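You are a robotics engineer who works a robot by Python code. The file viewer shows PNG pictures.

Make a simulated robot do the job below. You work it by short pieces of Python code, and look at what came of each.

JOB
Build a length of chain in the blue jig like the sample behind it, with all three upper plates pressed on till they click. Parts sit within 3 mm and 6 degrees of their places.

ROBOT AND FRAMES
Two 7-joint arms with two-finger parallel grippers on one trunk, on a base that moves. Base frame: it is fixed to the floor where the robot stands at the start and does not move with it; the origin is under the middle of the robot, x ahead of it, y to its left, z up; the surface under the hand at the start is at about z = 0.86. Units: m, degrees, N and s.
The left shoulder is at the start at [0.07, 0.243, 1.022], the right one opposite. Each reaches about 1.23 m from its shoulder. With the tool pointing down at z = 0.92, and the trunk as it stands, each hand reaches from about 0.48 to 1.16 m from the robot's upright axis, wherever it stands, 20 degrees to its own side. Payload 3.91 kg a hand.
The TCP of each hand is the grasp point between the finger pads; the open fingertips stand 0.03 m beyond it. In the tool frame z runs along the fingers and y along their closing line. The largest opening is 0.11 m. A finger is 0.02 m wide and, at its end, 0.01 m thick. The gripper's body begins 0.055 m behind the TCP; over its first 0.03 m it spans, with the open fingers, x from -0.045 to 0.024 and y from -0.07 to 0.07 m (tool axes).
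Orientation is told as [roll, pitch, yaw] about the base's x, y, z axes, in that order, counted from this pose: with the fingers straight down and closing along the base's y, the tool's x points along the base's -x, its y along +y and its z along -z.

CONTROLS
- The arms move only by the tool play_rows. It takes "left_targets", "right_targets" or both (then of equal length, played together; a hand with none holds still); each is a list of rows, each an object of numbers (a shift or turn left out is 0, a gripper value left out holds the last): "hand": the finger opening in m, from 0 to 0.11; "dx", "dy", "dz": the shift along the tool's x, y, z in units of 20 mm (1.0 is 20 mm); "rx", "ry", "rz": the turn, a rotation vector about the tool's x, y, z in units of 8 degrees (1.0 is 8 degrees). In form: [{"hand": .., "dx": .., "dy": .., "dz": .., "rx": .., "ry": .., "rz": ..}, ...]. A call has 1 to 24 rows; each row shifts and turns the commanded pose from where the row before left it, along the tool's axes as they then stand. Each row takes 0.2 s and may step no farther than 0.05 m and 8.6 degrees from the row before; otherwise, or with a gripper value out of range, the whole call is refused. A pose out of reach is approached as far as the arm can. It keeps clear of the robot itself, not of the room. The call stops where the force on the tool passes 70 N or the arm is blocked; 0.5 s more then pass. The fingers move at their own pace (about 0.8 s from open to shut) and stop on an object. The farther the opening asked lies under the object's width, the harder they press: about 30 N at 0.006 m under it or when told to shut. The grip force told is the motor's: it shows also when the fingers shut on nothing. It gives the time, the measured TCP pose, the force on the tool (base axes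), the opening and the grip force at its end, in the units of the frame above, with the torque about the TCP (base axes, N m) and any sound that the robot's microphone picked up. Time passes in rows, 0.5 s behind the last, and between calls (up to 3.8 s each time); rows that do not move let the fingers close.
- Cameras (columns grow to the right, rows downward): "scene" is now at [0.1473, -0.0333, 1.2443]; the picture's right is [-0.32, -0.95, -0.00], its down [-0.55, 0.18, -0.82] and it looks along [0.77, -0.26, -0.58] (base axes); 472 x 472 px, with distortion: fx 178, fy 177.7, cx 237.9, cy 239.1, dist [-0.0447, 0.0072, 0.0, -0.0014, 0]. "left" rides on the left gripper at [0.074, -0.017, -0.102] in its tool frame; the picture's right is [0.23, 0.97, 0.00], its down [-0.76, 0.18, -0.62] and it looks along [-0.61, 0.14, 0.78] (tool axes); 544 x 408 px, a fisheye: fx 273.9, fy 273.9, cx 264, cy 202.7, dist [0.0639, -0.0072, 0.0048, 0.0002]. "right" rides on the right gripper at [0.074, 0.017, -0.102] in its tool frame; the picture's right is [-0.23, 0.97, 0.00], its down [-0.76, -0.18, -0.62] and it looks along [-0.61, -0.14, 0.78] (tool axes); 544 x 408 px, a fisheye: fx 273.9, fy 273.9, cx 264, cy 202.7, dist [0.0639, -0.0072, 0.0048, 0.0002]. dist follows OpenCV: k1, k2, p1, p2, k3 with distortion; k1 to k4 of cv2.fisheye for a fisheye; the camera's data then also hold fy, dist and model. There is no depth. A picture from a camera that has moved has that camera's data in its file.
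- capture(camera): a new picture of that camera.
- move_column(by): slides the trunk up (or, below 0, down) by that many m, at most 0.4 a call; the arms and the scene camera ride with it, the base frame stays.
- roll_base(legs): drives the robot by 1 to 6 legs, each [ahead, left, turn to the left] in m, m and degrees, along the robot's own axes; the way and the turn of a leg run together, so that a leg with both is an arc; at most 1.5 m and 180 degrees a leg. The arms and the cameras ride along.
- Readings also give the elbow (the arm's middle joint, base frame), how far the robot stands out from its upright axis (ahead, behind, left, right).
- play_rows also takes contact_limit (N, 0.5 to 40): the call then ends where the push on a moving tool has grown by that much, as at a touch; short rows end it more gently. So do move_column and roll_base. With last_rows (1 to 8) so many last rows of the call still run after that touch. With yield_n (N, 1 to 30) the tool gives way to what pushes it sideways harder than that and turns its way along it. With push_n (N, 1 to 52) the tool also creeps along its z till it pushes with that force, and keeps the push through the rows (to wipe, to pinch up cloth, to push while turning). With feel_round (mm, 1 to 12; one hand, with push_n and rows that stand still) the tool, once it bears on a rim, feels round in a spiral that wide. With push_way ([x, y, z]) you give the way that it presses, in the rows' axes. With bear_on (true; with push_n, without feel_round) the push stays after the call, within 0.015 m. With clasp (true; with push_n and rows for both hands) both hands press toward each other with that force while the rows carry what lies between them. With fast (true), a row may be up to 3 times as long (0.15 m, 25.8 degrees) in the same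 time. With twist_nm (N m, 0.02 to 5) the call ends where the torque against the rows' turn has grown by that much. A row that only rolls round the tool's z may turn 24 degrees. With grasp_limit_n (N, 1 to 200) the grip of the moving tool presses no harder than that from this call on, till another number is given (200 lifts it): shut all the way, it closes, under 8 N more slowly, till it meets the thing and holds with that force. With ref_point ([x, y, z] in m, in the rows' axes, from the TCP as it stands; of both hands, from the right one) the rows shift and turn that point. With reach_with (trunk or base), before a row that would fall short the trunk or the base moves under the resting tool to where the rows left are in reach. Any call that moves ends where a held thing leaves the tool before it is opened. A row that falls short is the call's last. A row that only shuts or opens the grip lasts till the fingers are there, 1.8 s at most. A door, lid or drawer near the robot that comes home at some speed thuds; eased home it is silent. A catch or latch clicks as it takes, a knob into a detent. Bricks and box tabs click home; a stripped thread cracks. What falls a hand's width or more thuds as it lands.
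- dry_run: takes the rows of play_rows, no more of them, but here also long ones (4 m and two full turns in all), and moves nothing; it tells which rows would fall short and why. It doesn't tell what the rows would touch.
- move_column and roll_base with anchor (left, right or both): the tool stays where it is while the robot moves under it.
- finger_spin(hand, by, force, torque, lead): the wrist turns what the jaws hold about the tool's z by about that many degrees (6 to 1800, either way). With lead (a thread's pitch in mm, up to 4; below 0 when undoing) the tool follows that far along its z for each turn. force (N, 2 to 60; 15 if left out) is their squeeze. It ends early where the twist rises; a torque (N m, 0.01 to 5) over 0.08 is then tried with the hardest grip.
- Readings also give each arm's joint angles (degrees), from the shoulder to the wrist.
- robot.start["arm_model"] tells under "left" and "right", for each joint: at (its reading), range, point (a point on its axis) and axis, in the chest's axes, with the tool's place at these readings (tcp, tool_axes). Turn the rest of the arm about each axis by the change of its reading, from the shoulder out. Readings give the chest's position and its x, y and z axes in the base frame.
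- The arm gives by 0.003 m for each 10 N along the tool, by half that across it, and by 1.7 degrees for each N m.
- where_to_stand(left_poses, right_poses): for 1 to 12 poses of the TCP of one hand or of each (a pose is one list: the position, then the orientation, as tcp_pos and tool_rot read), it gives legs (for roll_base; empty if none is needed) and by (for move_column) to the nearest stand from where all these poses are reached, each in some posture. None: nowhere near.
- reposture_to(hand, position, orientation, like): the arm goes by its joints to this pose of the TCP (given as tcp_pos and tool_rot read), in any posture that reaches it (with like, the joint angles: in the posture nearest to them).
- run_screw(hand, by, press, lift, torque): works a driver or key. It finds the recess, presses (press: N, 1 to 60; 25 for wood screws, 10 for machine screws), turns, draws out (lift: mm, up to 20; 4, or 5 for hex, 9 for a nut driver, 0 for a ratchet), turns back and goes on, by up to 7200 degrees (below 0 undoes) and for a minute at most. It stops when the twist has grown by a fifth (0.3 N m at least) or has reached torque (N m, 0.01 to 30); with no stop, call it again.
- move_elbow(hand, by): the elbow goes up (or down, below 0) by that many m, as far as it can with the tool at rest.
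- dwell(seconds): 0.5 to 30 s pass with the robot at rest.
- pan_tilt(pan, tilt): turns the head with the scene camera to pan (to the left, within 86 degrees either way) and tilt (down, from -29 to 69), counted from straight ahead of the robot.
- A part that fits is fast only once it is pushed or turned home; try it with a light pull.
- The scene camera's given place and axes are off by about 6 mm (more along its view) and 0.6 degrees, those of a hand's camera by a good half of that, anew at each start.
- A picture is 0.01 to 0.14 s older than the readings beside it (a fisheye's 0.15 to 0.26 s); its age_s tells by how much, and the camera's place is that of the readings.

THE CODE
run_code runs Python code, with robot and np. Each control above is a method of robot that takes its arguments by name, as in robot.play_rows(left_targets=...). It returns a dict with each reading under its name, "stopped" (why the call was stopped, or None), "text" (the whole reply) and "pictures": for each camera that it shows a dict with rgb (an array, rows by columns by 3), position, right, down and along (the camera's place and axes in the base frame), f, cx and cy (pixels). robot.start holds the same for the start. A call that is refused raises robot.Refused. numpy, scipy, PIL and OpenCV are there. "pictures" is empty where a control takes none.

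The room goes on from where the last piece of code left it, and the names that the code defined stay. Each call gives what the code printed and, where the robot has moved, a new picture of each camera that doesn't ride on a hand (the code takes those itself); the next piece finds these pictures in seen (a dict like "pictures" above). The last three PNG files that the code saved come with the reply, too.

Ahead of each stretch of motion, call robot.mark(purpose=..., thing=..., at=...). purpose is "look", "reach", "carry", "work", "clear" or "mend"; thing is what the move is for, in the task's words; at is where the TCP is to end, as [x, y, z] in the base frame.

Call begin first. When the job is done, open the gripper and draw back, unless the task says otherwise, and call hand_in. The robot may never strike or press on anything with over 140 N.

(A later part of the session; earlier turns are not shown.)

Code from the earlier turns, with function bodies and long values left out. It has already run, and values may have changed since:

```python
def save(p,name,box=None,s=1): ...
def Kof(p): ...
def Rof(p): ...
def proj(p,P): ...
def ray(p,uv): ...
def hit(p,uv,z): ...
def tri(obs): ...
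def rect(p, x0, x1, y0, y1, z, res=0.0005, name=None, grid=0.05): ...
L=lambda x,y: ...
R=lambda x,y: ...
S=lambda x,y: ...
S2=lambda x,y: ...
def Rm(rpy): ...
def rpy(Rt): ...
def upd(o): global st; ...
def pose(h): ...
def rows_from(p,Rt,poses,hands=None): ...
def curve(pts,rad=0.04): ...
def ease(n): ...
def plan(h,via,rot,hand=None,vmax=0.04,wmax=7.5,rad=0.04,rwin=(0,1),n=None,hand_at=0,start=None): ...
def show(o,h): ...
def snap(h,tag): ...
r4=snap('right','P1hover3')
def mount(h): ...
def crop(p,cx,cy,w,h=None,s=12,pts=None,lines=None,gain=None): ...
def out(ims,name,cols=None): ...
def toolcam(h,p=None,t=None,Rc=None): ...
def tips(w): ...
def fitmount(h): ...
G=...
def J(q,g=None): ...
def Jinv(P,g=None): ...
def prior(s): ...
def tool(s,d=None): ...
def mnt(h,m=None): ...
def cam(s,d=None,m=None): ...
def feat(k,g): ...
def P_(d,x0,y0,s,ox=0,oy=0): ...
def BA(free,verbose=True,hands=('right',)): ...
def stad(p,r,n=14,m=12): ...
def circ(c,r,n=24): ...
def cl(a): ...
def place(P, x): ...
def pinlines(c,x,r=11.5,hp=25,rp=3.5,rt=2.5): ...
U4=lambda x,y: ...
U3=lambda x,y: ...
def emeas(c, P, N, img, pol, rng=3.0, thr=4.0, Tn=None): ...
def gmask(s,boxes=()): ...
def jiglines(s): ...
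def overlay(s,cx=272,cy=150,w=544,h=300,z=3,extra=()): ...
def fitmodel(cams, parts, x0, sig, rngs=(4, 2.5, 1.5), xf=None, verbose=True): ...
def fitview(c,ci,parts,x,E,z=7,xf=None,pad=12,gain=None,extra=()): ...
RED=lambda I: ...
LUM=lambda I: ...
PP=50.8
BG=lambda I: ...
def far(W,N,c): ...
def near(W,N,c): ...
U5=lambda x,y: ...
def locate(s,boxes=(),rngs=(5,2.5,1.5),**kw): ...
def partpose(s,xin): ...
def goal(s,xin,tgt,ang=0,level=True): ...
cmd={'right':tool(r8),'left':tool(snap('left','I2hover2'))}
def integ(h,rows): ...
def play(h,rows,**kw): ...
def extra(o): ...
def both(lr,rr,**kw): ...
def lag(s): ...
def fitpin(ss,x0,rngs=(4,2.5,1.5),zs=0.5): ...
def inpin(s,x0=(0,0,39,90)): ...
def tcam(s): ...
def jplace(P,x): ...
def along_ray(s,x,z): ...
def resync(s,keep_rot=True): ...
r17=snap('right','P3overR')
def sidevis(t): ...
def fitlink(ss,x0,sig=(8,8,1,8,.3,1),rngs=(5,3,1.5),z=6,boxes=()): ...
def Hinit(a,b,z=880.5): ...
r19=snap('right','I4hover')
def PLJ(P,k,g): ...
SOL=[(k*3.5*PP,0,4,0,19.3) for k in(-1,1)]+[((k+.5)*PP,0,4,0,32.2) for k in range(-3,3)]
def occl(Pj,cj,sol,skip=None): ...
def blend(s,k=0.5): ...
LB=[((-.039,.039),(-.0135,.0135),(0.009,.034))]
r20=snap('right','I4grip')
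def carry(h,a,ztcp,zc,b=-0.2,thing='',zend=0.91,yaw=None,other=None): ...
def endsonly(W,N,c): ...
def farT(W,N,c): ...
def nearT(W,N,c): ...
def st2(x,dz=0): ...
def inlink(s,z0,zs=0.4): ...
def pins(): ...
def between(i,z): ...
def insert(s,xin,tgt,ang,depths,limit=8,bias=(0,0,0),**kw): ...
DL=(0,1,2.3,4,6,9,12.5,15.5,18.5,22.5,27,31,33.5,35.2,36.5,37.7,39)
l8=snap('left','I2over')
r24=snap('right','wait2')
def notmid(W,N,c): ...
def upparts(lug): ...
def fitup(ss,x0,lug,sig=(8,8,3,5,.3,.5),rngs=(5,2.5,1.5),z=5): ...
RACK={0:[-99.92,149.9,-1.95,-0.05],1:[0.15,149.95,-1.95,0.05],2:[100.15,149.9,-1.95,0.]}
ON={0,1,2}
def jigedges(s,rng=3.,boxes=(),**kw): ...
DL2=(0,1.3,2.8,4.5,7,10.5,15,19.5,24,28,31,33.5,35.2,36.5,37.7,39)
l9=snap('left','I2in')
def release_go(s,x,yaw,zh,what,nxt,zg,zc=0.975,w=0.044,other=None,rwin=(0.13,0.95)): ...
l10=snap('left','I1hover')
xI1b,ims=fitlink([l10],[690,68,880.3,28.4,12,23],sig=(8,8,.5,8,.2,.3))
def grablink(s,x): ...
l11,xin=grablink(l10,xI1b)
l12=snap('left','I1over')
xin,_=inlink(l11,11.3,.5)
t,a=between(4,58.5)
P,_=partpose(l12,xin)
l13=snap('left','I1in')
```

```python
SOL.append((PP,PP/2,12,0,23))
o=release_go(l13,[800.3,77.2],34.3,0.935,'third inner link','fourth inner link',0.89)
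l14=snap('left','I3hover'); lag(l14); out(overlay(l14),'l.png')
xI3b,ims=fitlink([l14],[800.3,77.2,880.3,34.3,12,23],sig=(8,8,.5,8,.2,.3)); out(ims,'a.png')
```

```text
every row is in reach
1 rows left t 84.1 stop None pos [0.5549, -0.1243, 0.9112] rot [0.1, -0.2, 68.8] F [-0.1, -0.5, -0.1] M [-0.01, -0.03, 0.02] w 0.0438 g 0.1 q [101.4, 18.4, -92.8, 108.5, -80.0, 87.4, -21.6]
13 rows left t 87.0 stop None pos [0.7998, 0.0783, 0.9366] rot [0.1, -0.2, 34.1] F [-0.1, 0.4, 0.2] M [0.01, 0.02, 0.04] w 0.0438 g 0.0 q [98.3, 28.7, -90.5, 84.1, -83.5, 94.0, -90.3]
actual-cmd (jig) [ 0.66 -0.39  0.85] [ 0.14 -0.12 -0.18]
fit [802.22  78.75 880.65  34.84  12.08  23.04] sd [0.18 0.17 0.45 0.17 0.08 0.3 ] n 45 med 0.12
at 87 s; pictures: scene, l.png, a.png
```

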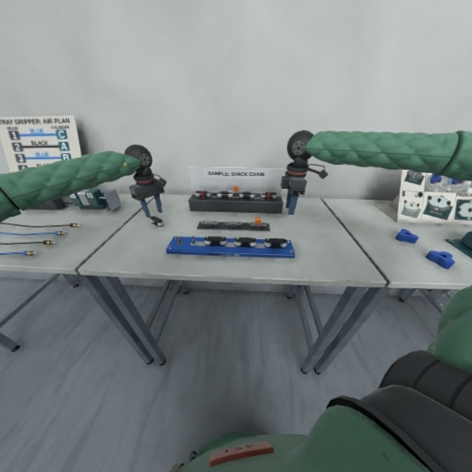

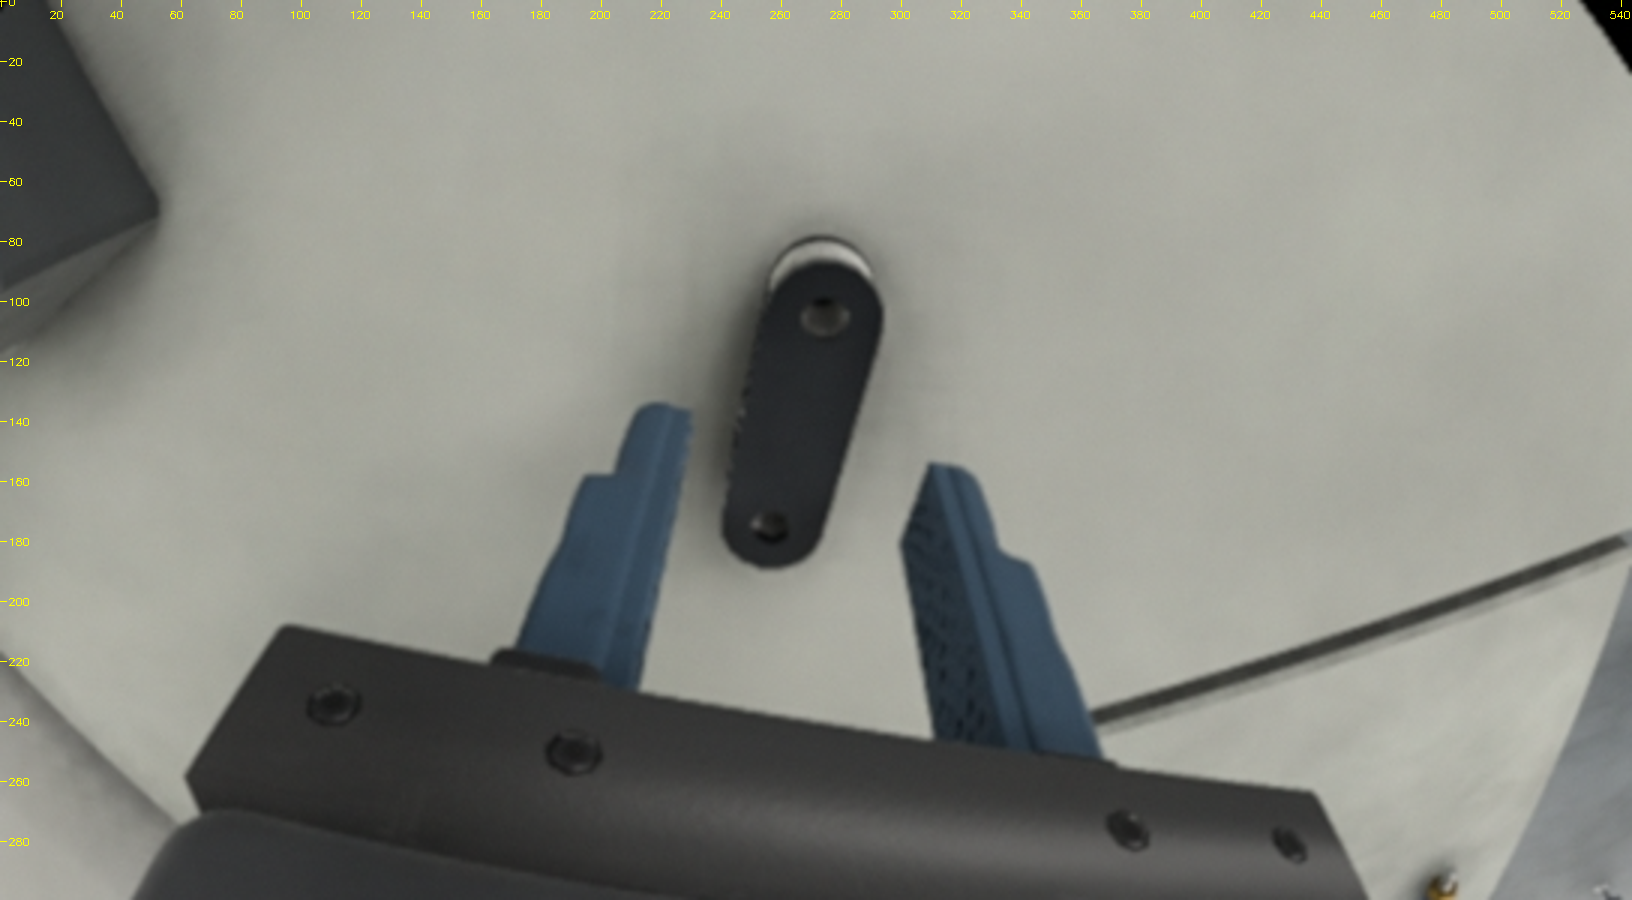

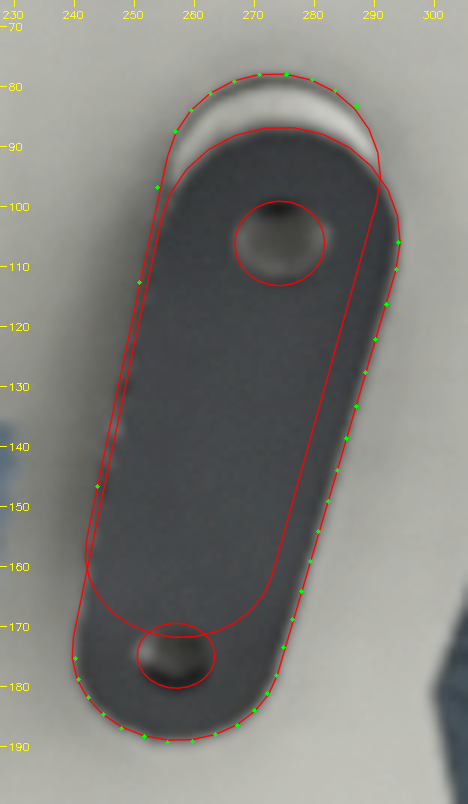

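```python
l15,xin=grablink(l14,xI3b)
t,a=between(6,58)
o=carry('left',t[0]+xin[0]+0.8,60.5+xin[2],0.98,b=t[1],thing='fourth inner link onto its two pins')
l16=snap('left','I3over'); locate(l16,LB); lag(l16); inlink(l16,xin[2],.3); goal(l16,xin,t,a)
out(overlay(l16),'l.png')
```

```text
6 rows left t 89.3 stop None pos [0.8025, 0.0789, 0.8914] rot [0.1, -0.2, 34.8] F [-1.0, 1.1, 0.7] M [0.08, -0.05, -0.02] w 0.0237 g 17.8 q [96.3, 28.9, -92.3, 84.5, -85.1, 91.0, -89.7]
actual-cmd (jig) [-0.1   0.46  0.67] [ 0.12 -0.24 -0.07]
fit [ 1.09  0.26 10.57 -0.07 11.91 23.26] sd [0.24 0.1  0.38 0.16 0.11 0.31] n 52 med 0.13
every row is in reach
15 rows left t 92.5 stop None pos [0.5918, -0.029, 0.9468] rot [-0.1, -0.1, 68.3] F [1.3, 0.3, -2.0] M [0.01, -0.02, -0.01] w 0.0237 g 18.0 q [102.6, 27.9, -91.2, 109.7, -78.5, 90.6, -29.9]
loc I3over [-0.08 -0.54  0.75 -0.   -0.02  0.05] sd [0.16 0.15 0.27] n 70 med 0.36 tcp jig [152.33  -0.84  70.46] [-0.12 -0.14 68.37]
actual-cmd (jig) [-1.75 -0.62 -0.61] [-0.12 -0.14  0.02]
fit [ 1.04  0.2  10.6   0.03 11.94 23.15] sd [0.15 0.09 0.24 0.17 0.07 0.32] n 47 med 0.13
part in jig [151.28  -1.08  59.89] ang 0.09 err [-0.92 -0.85  1.89] 0.59
at 92 s; pictures: scene, a.png, l.png
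```

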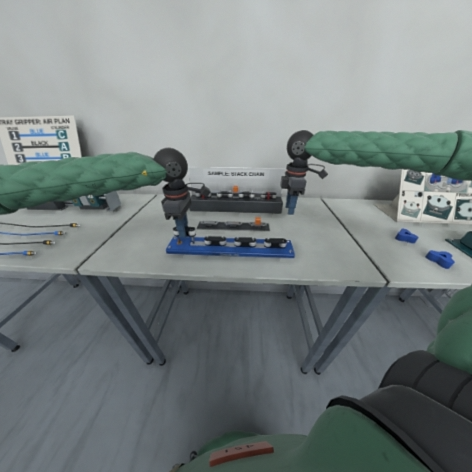

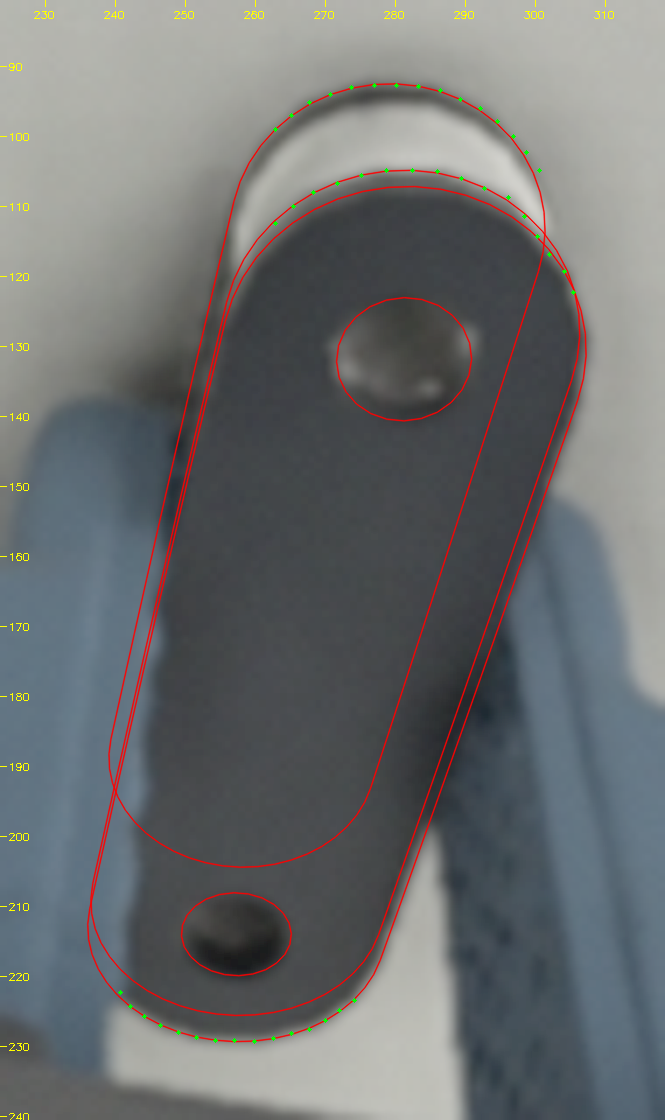

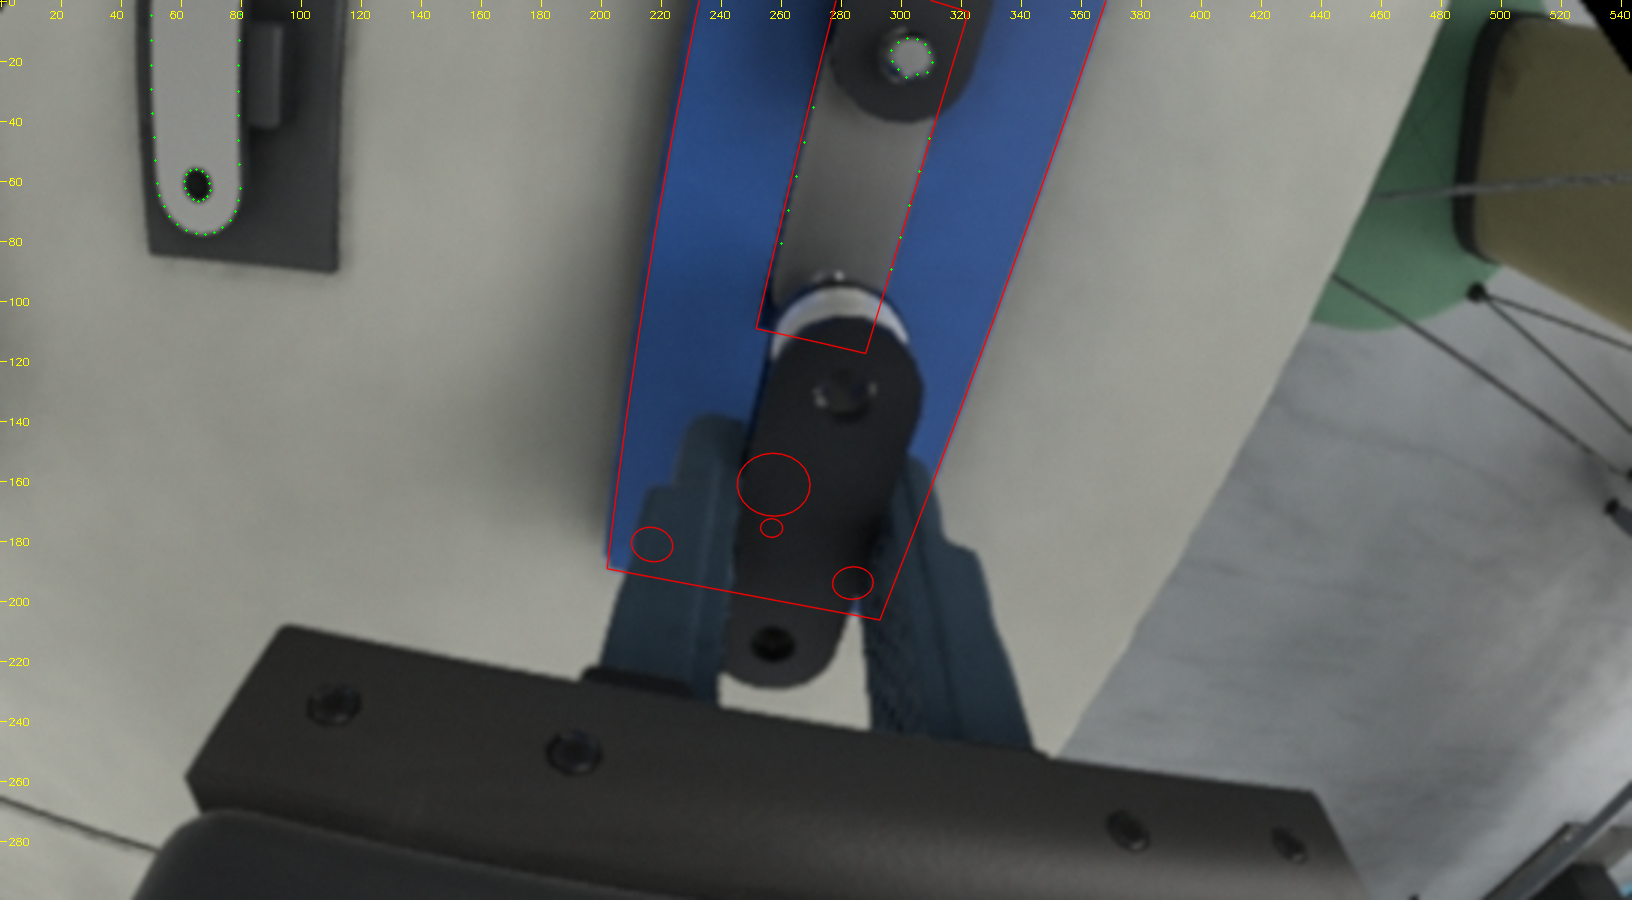

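```python
t,a=between(6,58.3)
o=insert(l16,xin,t,-0.2,DL,bias=(-0.3,-0.1,0))
l17=snap('left','I3in'); locate(l17,LB); goal(l17,xin,*between(6,22.8)); lag(l17)
out(overlay(l17),'l.png')
out([crop(l13,60,140,110,200,s=6,gain=0.6),crop(r20,80,90,150,170,s=6,gain=0.6)],'a.png'); out(crop(r17,490,235,100,70,s=10,gain=0.6),'r.png')
```

```text
part in jig [151.28  -1.08  59.89] ang 0.09 err [-0.62 -0.75  1.59] 0.29
17 rows left t 96.5 stop stopped in row 17 (left hand): the force on the tool changed by as much as was asked; the commanded pose now lies on the row's line, as far along as the tool got pos [0.5927, -0.0277, 0.9112] rot [0.0, -0.1, 68.4] F [-1.3, 1.6, -0.5] M [0.06, 0.03, 0.03] w 0.0237 g 18.2 q [100.3, 28.0, -92.5, 110.3, -81.2, 89.1, -29.6]
  >> stopped in row 17 (left hand): the force on the tool changed by as much as was asked; the commanded pose now lies on the row's line, as far along as the tool got
loc I3in [ 1.35 -1.36  0.5   0.01  0.02  0.01] sd [0.11 0.09 0.23] n 68 med 0.38 tcp jig [153.46   0.56  34.26] [ 0.06 -0.12 68.42]
part in jig [152.39   0.3   23.69] ang 0.14 err [0.19 0.52 0.89] 0.63
actual-cmd (jig) [-1.25  0.03  3.78] [ 0.06 -0.12  0.35]
at 97 s; pictures: scene, l.png, a.png, r.png
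```

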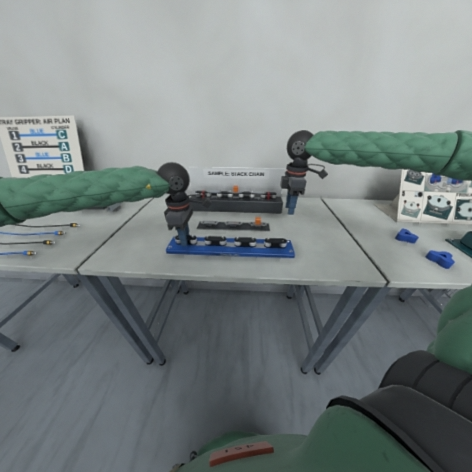

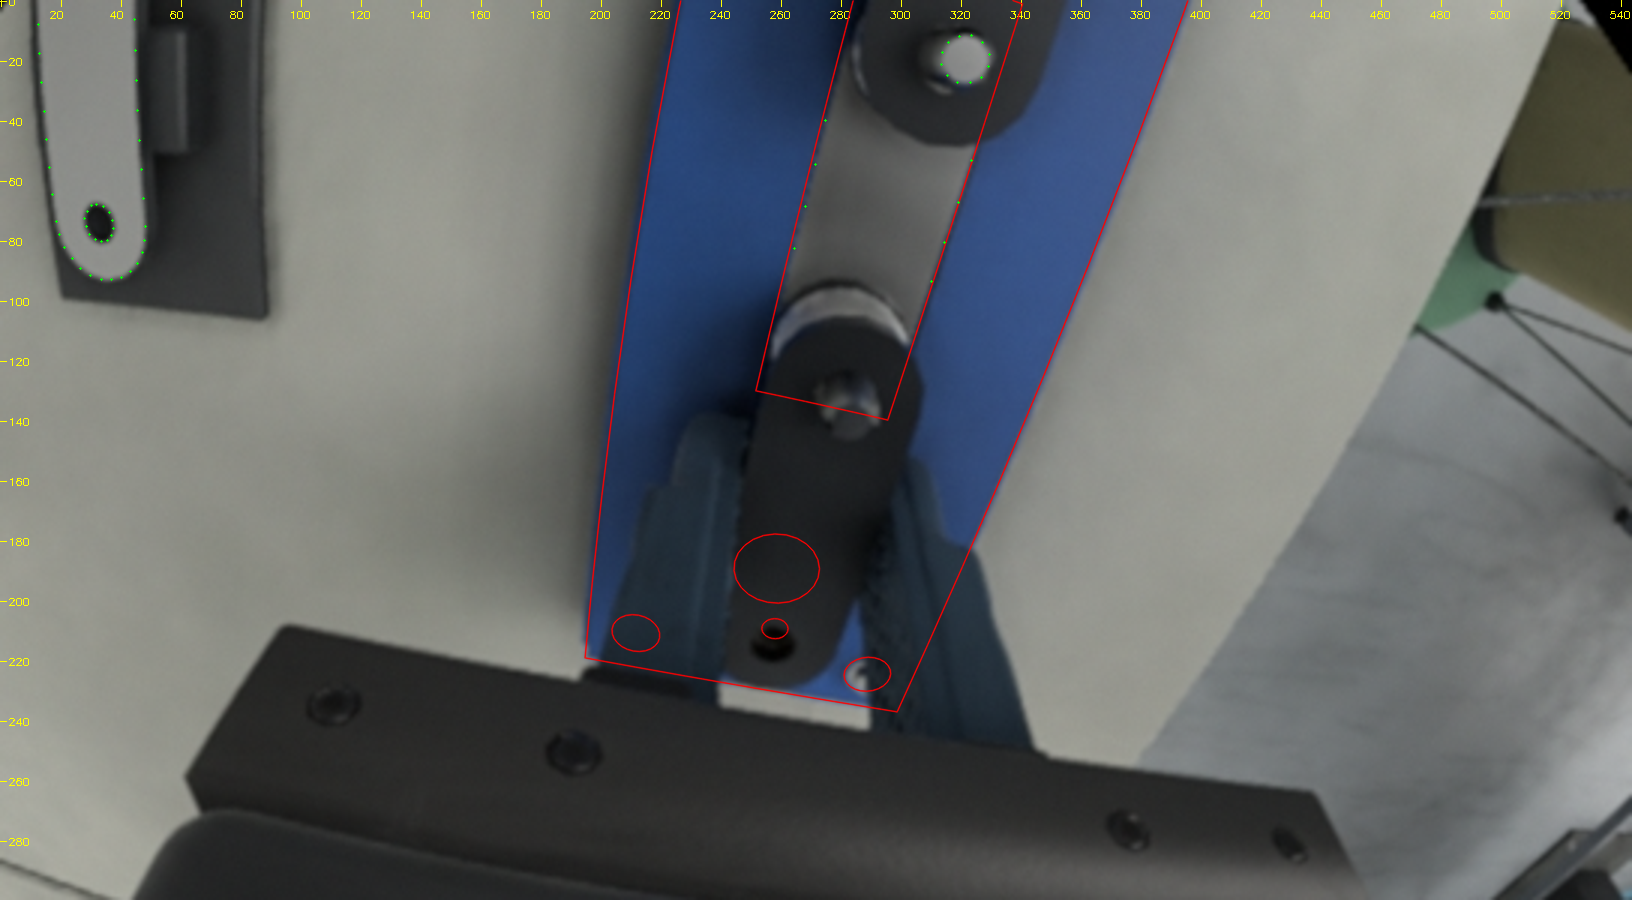

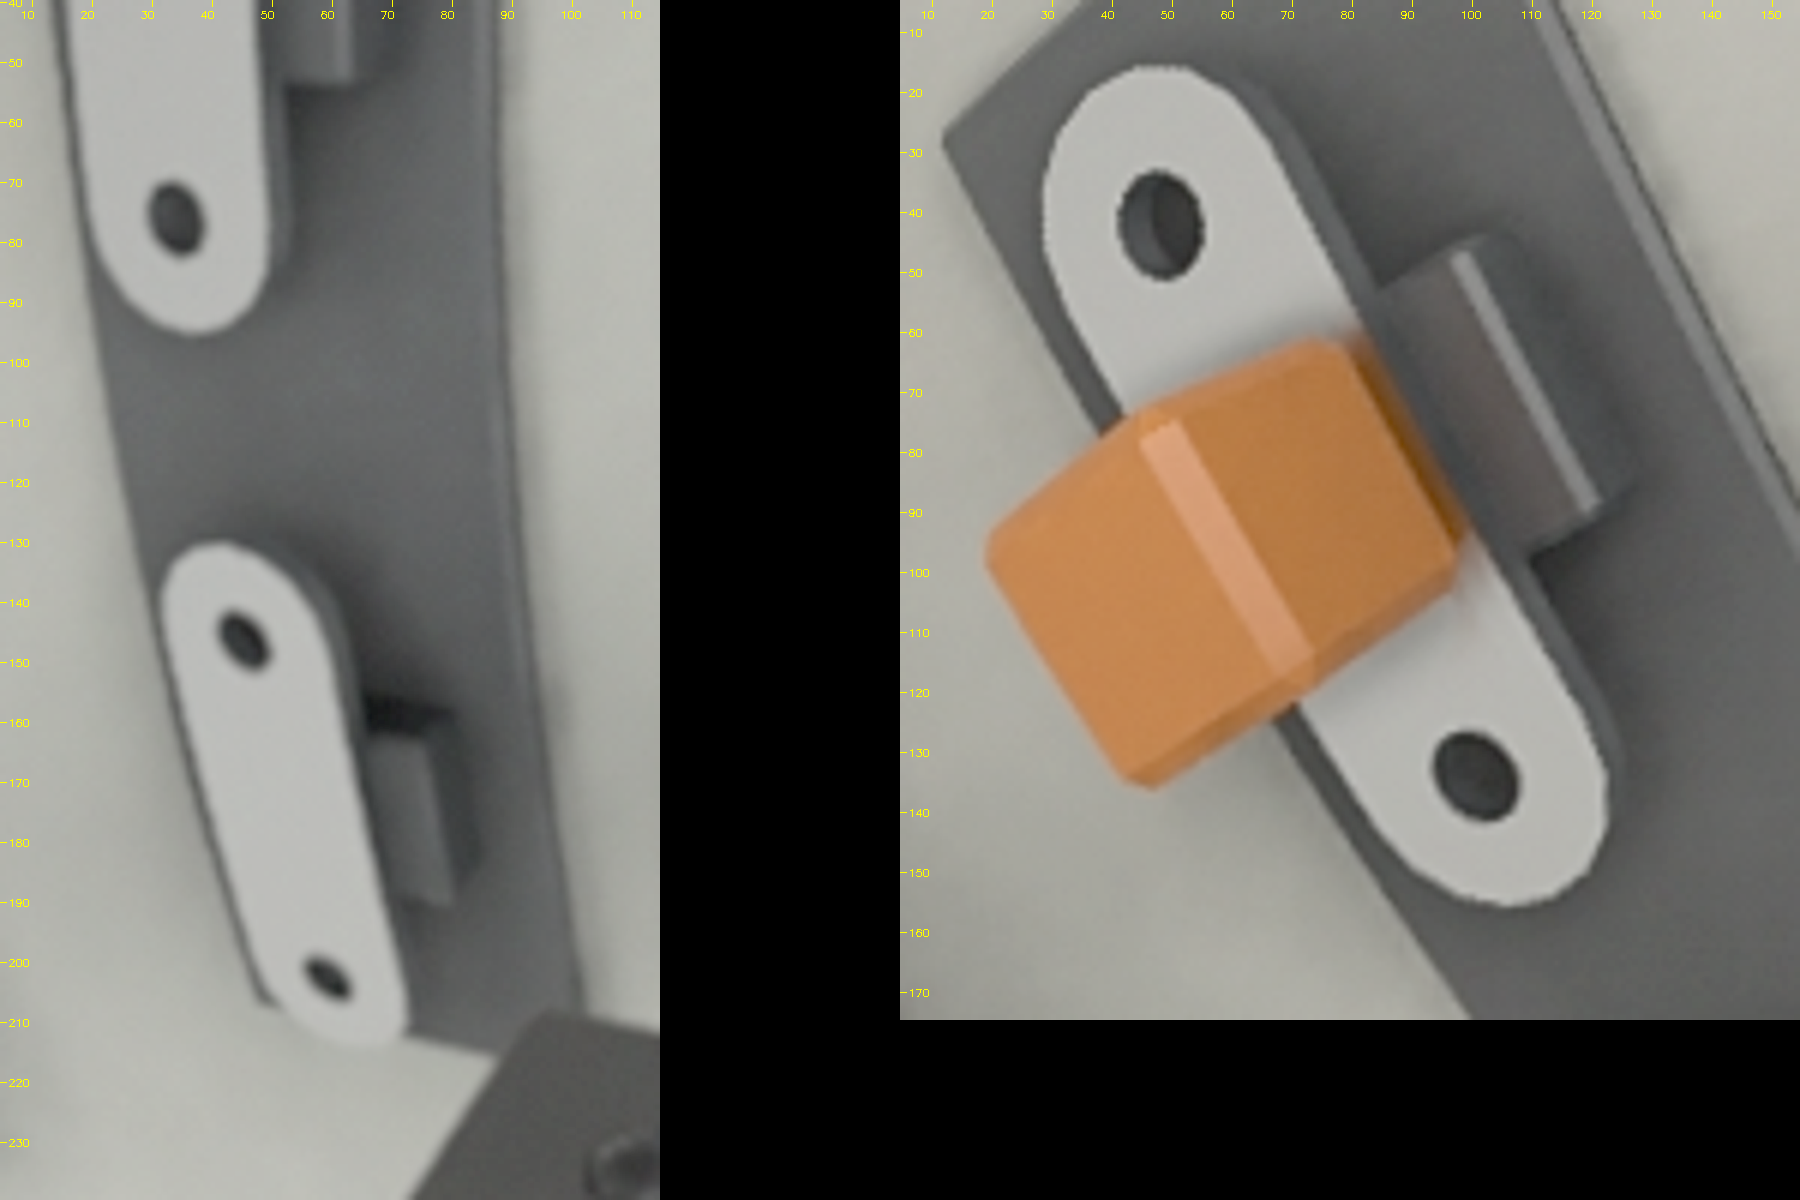

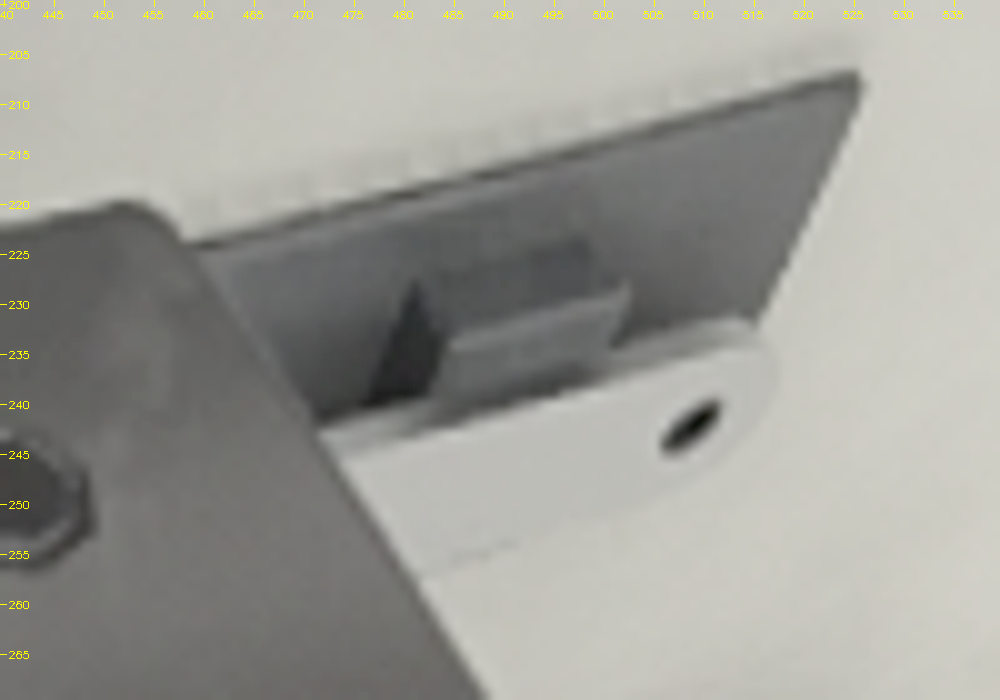

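```python
def boxl(a0,a1,b0,b1,z):
    t=np.linspace(0,1,8)[:,None]; C=np.array([[a0,b0,z],[a1,b0,z],[a1,b1,z],[a0,b1,z],[a0,b0,z]],float)
    return np.concatenate([C[i]*(1-t)+C[i+1]*t for i in range(4)])
def TJ(obs):
    X,r=tri(obs); print(np.round(Jinv(X),1),r)
locate(r24)
print('bar corner near'); TJ([(cam(r20),(98.5,47)),(cam(r19),(138,36.5)),(cam(r4),(303.5,215.3))])
print('bar corner far'); TJ([(cam(r20),(120.5,89.5)),(cam(r19),(153.5,71)),(cam(r4),(319,231.5))])
print('bar3 corner near'); TJ([(cam(l13),(75,162.5)),(cam(r17),(484.5,233.5))])
print('bar3 corner far'); TJ([(cam(l13),(80,190.5)),(cam(r17),(502.6,228.5))])
def onb(s,uv,b):
    c=cam(s); C=Jinv(c['position']); D=Jinv(c['position']+ray(c,uv)[0])-C; return np.round(C+D*(b-C[1])/D[1],1)
print('plate side top/bottom',onb(r20,(78,53),137.9),onb(r20,(83.5,50.5),137.9),onb(l13,(49,70),137.9),onb(l13,(53,70),137.9))
ims=[]
for s,box in((r20,(80,90,150,170)),(r24,(265,220,80,100)),(l8,(65,50,90,100))):
    c=cam(s); Ls=[proj(c,J(a)) for a in(boxl(-112,-88,130,170,-6),boxl(-112,-88,138,162,23),cl(stad(PP,12)[0])+[-99.9,149.9,-6])]
    ims.append(crop(s,*box,s=6,gain=0.6,lines=Ls))
out(ims,'a.png'); print('ok')
```

```text
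loc wait2 [-0.31 -1.   -0.03 -0.    0.02 -0.03] sd [0.24 0.27 0.3 ] n 78 med 0.18 tcp jig [-213.75  125.53  103.72] [ 0.08 -0.18 68.32]
bar corner near
[-111.   131.2   -8.6] [array([ 0.2, -0.2]), array([-1.7,  0.9]), array([ 0.9, -0.8])]
bar corner far
[-88.4 130.5  -6.9] [array([0.3, 0.4]), array([-0.9,  0.1]), array([ 0.4, -0.4])]
bar3 corner near
[ 87.  129.4  -6.2] [array([0. , 0.1]), array([-0.,  0.])]
bar3 corner far
[112.4 130.7  -7.1] [array([-0.2, -0.5]), array([ 0.4, -0.1])]
plate side top/bottom [-112.8  137.9   -1.7] [-113.1  137.9   -6.5] [ 21.4 137.9  -2.6] [ 22.5 137.9  -6.4]
ok
at 97 s; pictures: none, as the robot has not moved
```

View /workdir/runs/start0/a.png

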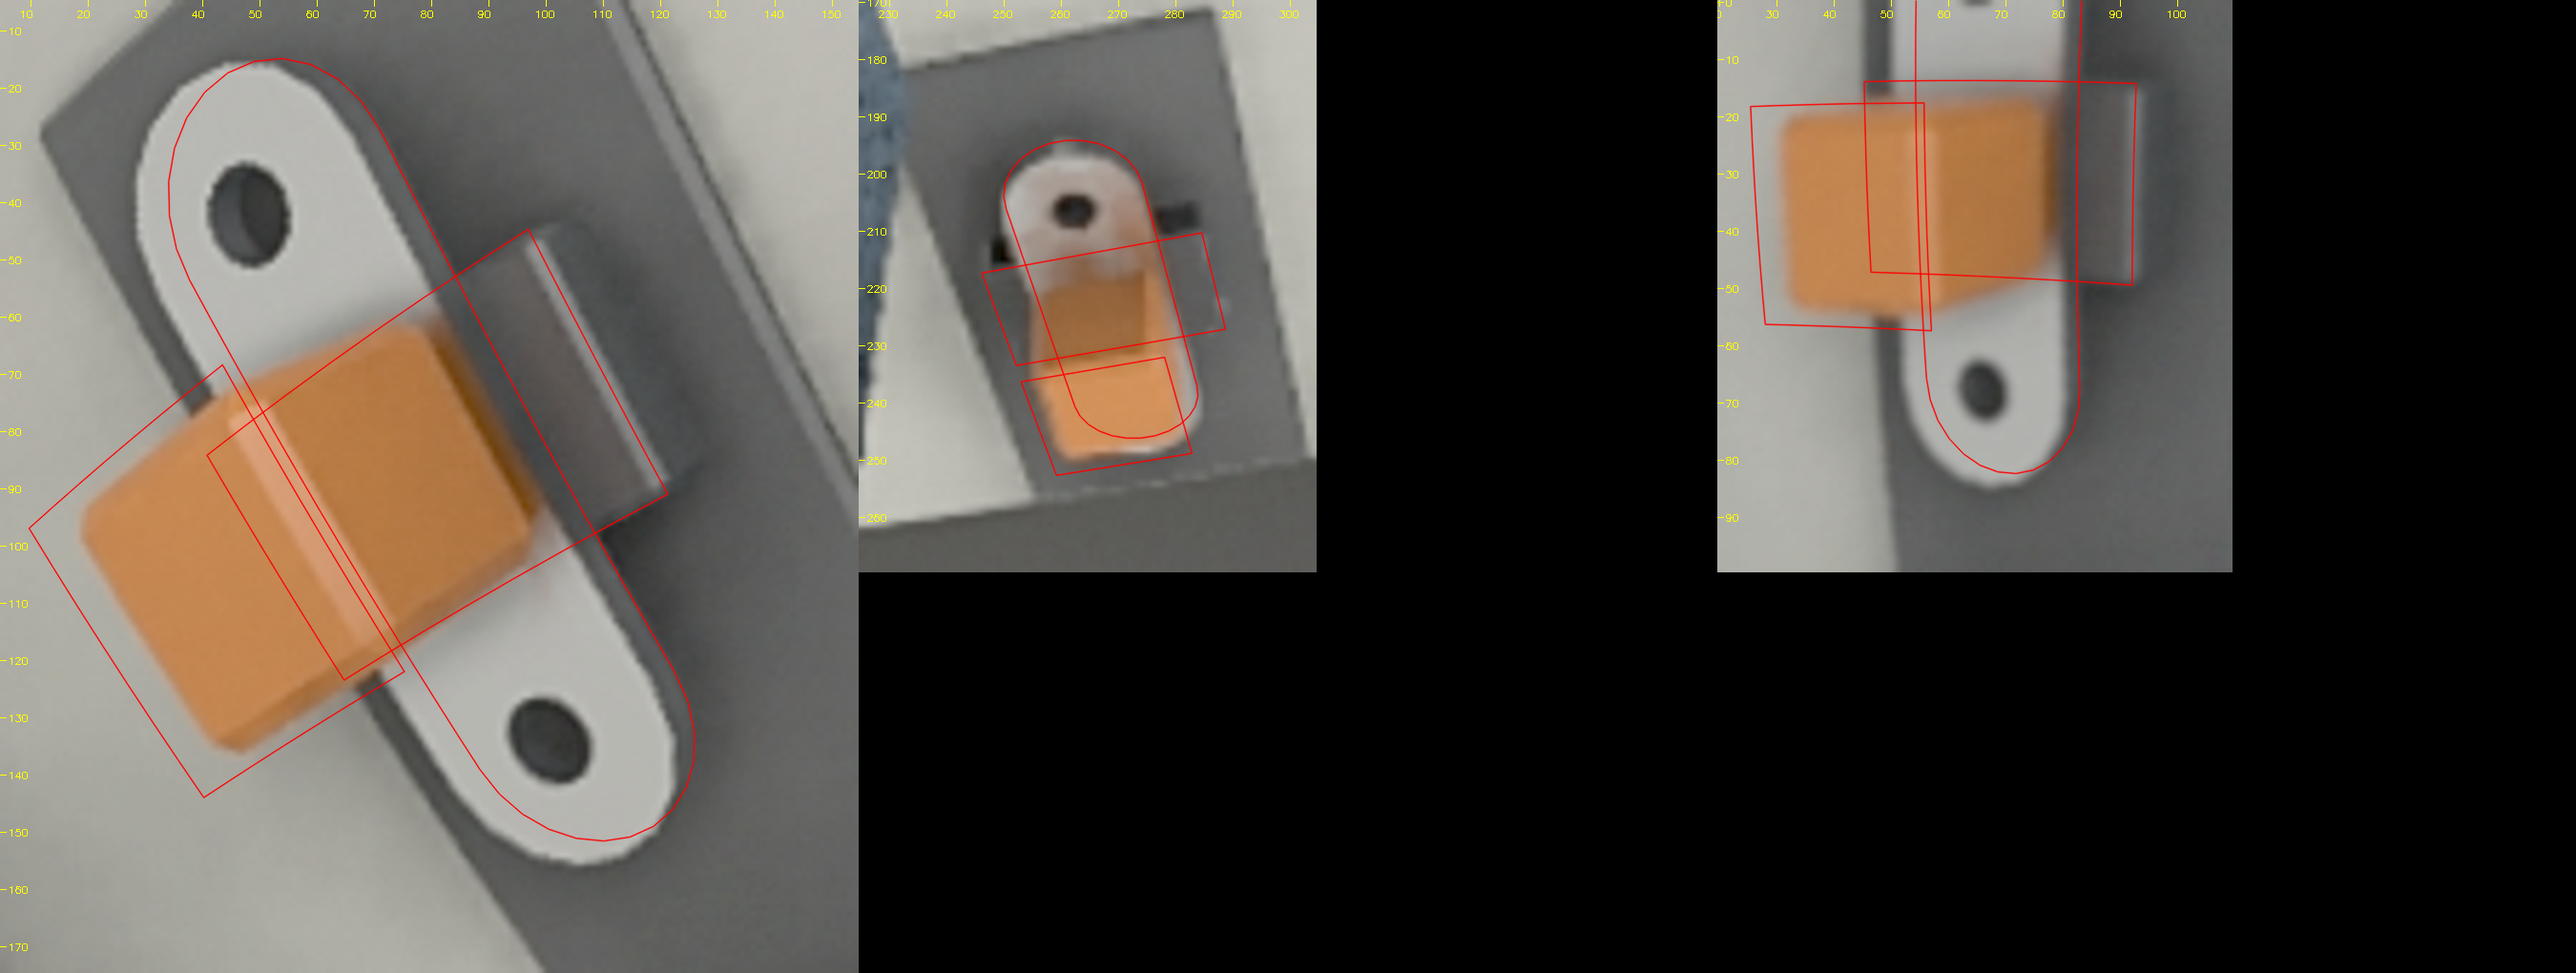

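```python
SOL.append((3*PP,PP/2,12,0,23))
T=J(RACK[2][:3])[0]
o=release_go(l17,T*1000,G['A'],0.918,'fourth inner link','left upper plate',0.9015,zc=0.96,w=0.035)
l18=snap('left','U2hover'); locate(l18); lag(l18); out(overlay(l18),'l.png')
xu,ims=fitup([l18],RACK[2]+[12,4.1],False,sig=(3,3,.3,2,.2,.2))
```

```text
every row is in reach
1 rows left t 97.2 stop None pos [0.5944, -0.0291, 0.9113] rot [0.2, -0.3, 67.9] F [-0.3, 0.3, -0.3] M [0.0, -0.01, -0.04] w 0.0347 g 0.0 q [100.3, 27.9, -92.5, 110.2, -81.2, 89.1, -30.1]
9 rows left t 99.4 stop None pos [0.7124, -0.132, 0.9171] rot [-0.1, -0.1, 68.3] F [1.1, 0.3, -0.2] M [-0.02, 0.0, -0.03] w 0.0347 g 0.1 q [99.4, 14.0, -92.6, 86.8, -81.5, 90.0, -39.0]
loc U2hover [ 0.87 -0.89  0.47  0.05 -0.01  0.11] sd [0.08 0.11 0.18] n 119 med 0.34 tcp jig [101.07 149.5   40.76] [-0.09 -0.23 68.43]
actual-cmd (jig) [ 0.92 -0.4  -0.43] [-0.09 -0.23  0.08]
fit [100.16 149.82  -2.1   -0.03  12.2    4.01] sd [0.14 0.05 0.25 0.11 0.06 0.05] n 64 med 0.12
at 99 s; pictures: scene, l.png
```

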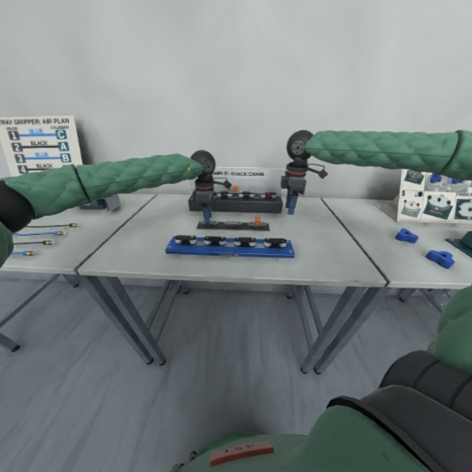

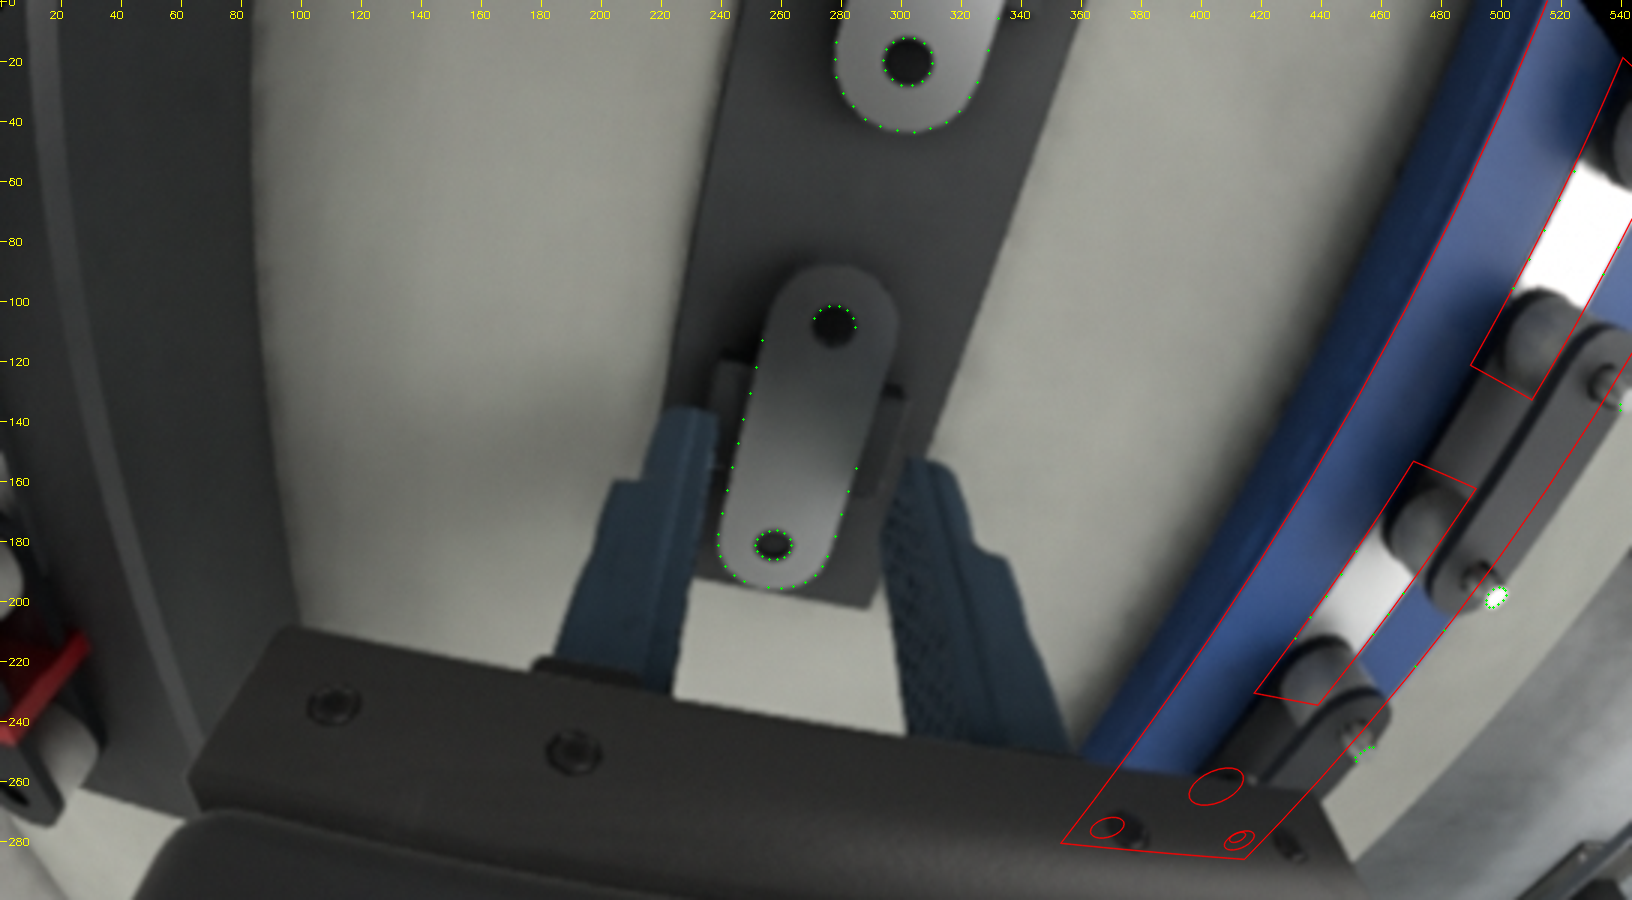

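```python
def touchbar(s,k):
    h=s['hand']; resync(s); c,C=cmd[h]; Q=Rm([0,0,rpy(C)[2]+G['A']+RACK[k][3]-rpy(tool(s)[1])[2]]); z0=Jinv(c)[2]
    zs=list(np.linspace(z0,29,int(np.ceil((z0-29)/4.5))+1)[1:])+[26.8,25.4,24.4,23.5,22.7,22,21.3]
    return play(h,rows_from(c,C,[(J([RACK[k][0],RACK[k][1],z])[0],Q) for z in zs]),contact_limit=4)
o=touchbar(l18,2)
assert o['stopped']
o=play('left',[{'dz':-0.2/20,'hand':0.0}],grasp_limit_n=200)
UB=[((-.039,.039),(-.0135,.0135),(0.025,.032))]
ON.discard(2)
l19=snap('left','U2grip'); locate(l19,UB); lag(l19); out(overlay(l19),'l.png')
def upt(x):
    P,N=stad(PP,x[4],20,8); m=np.abs(P[:,0])>26; return P[m],N[m]
upin=[(upt,LUM,0,3,None)]+[(lambda x,k=k:circ([k*PP/2,0,0],x[5],16),LUM,1,4,None) for k in(-1,1)]
def inup(s,z0,zs=0.4,x0=0,parts=None):
    pa=parts or upin
    c=tcam(s); x,E=fitmodel([c],pa,[x0,0,z0,0,12.05,4.1],[5,.3,zs,.3,.1,.1],rngs=(3,2,1.3))
    return x,fitview(c,0,pa,x,E,7,gain=0.6)
inup(l19,26.5,2); xin,im=inup(l19,Jinv(tool(l19)[0])[2]+2); out(im,'a.png')
```

```text
10 rows left t 101.2 stop stopped in row 7 (left hand): the force on the tool changed by as much as was asked; the commanded pose now lies on the row's line, as far along as the tool got pos [0.7126, -0.1337, 0.9048] rot [0.0, -0.1, 68.3] F [0.5, 1.8, 2.1] M [0.05, 0.01, -0.03] w 0.0348 g 0.4 q [98.7, 13.8, -93.0, 86.8, -82.2, 89.4, -38.9]
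  >> stopped in row 7 (left hand): the force on the tool changed by as much as was asked; the commanded pose now lies on the row's line, as far along as the tool got
1 rows left t 102.3 stop None pos [0.7123, -0.1338, 0.9051] rot [0.2, -0.3, 68.4] F [-0.3, -0.2, 0.0] M [0.03, -0.03, 0.01] w 0.0227 g 29.8 q [98.7, 13.8, -93.0, 86.9, -82.1, 89.5, -38.8]
loc U2grip [ 1.56 -1.55 -0.63 -0.01 -0.01  0.03] sd [0.1  0.11 0.25] n 68 med 0.25 tcp jig [ 99.14 150.54  26.98] [ 0.11 -0.31 68.41]
actual-cmd (jig) [-1.01  0.64  5.48] [ 0.11 -0.31  0.15]
fit [-0.71  0.14 29.23  0.07 12.06  4.04] sd [0.16 0.07 0.3  0.11 0.07 0.04] n 66 med 0.17
fit [-0.67  0.13 29.16  0.06 12.06  4.04] sd [0.13 0.06 0.25 0.11 0.06 0.04] n 66 med 0.16
at 102 s; pictures: scene, l.png, a.png
```

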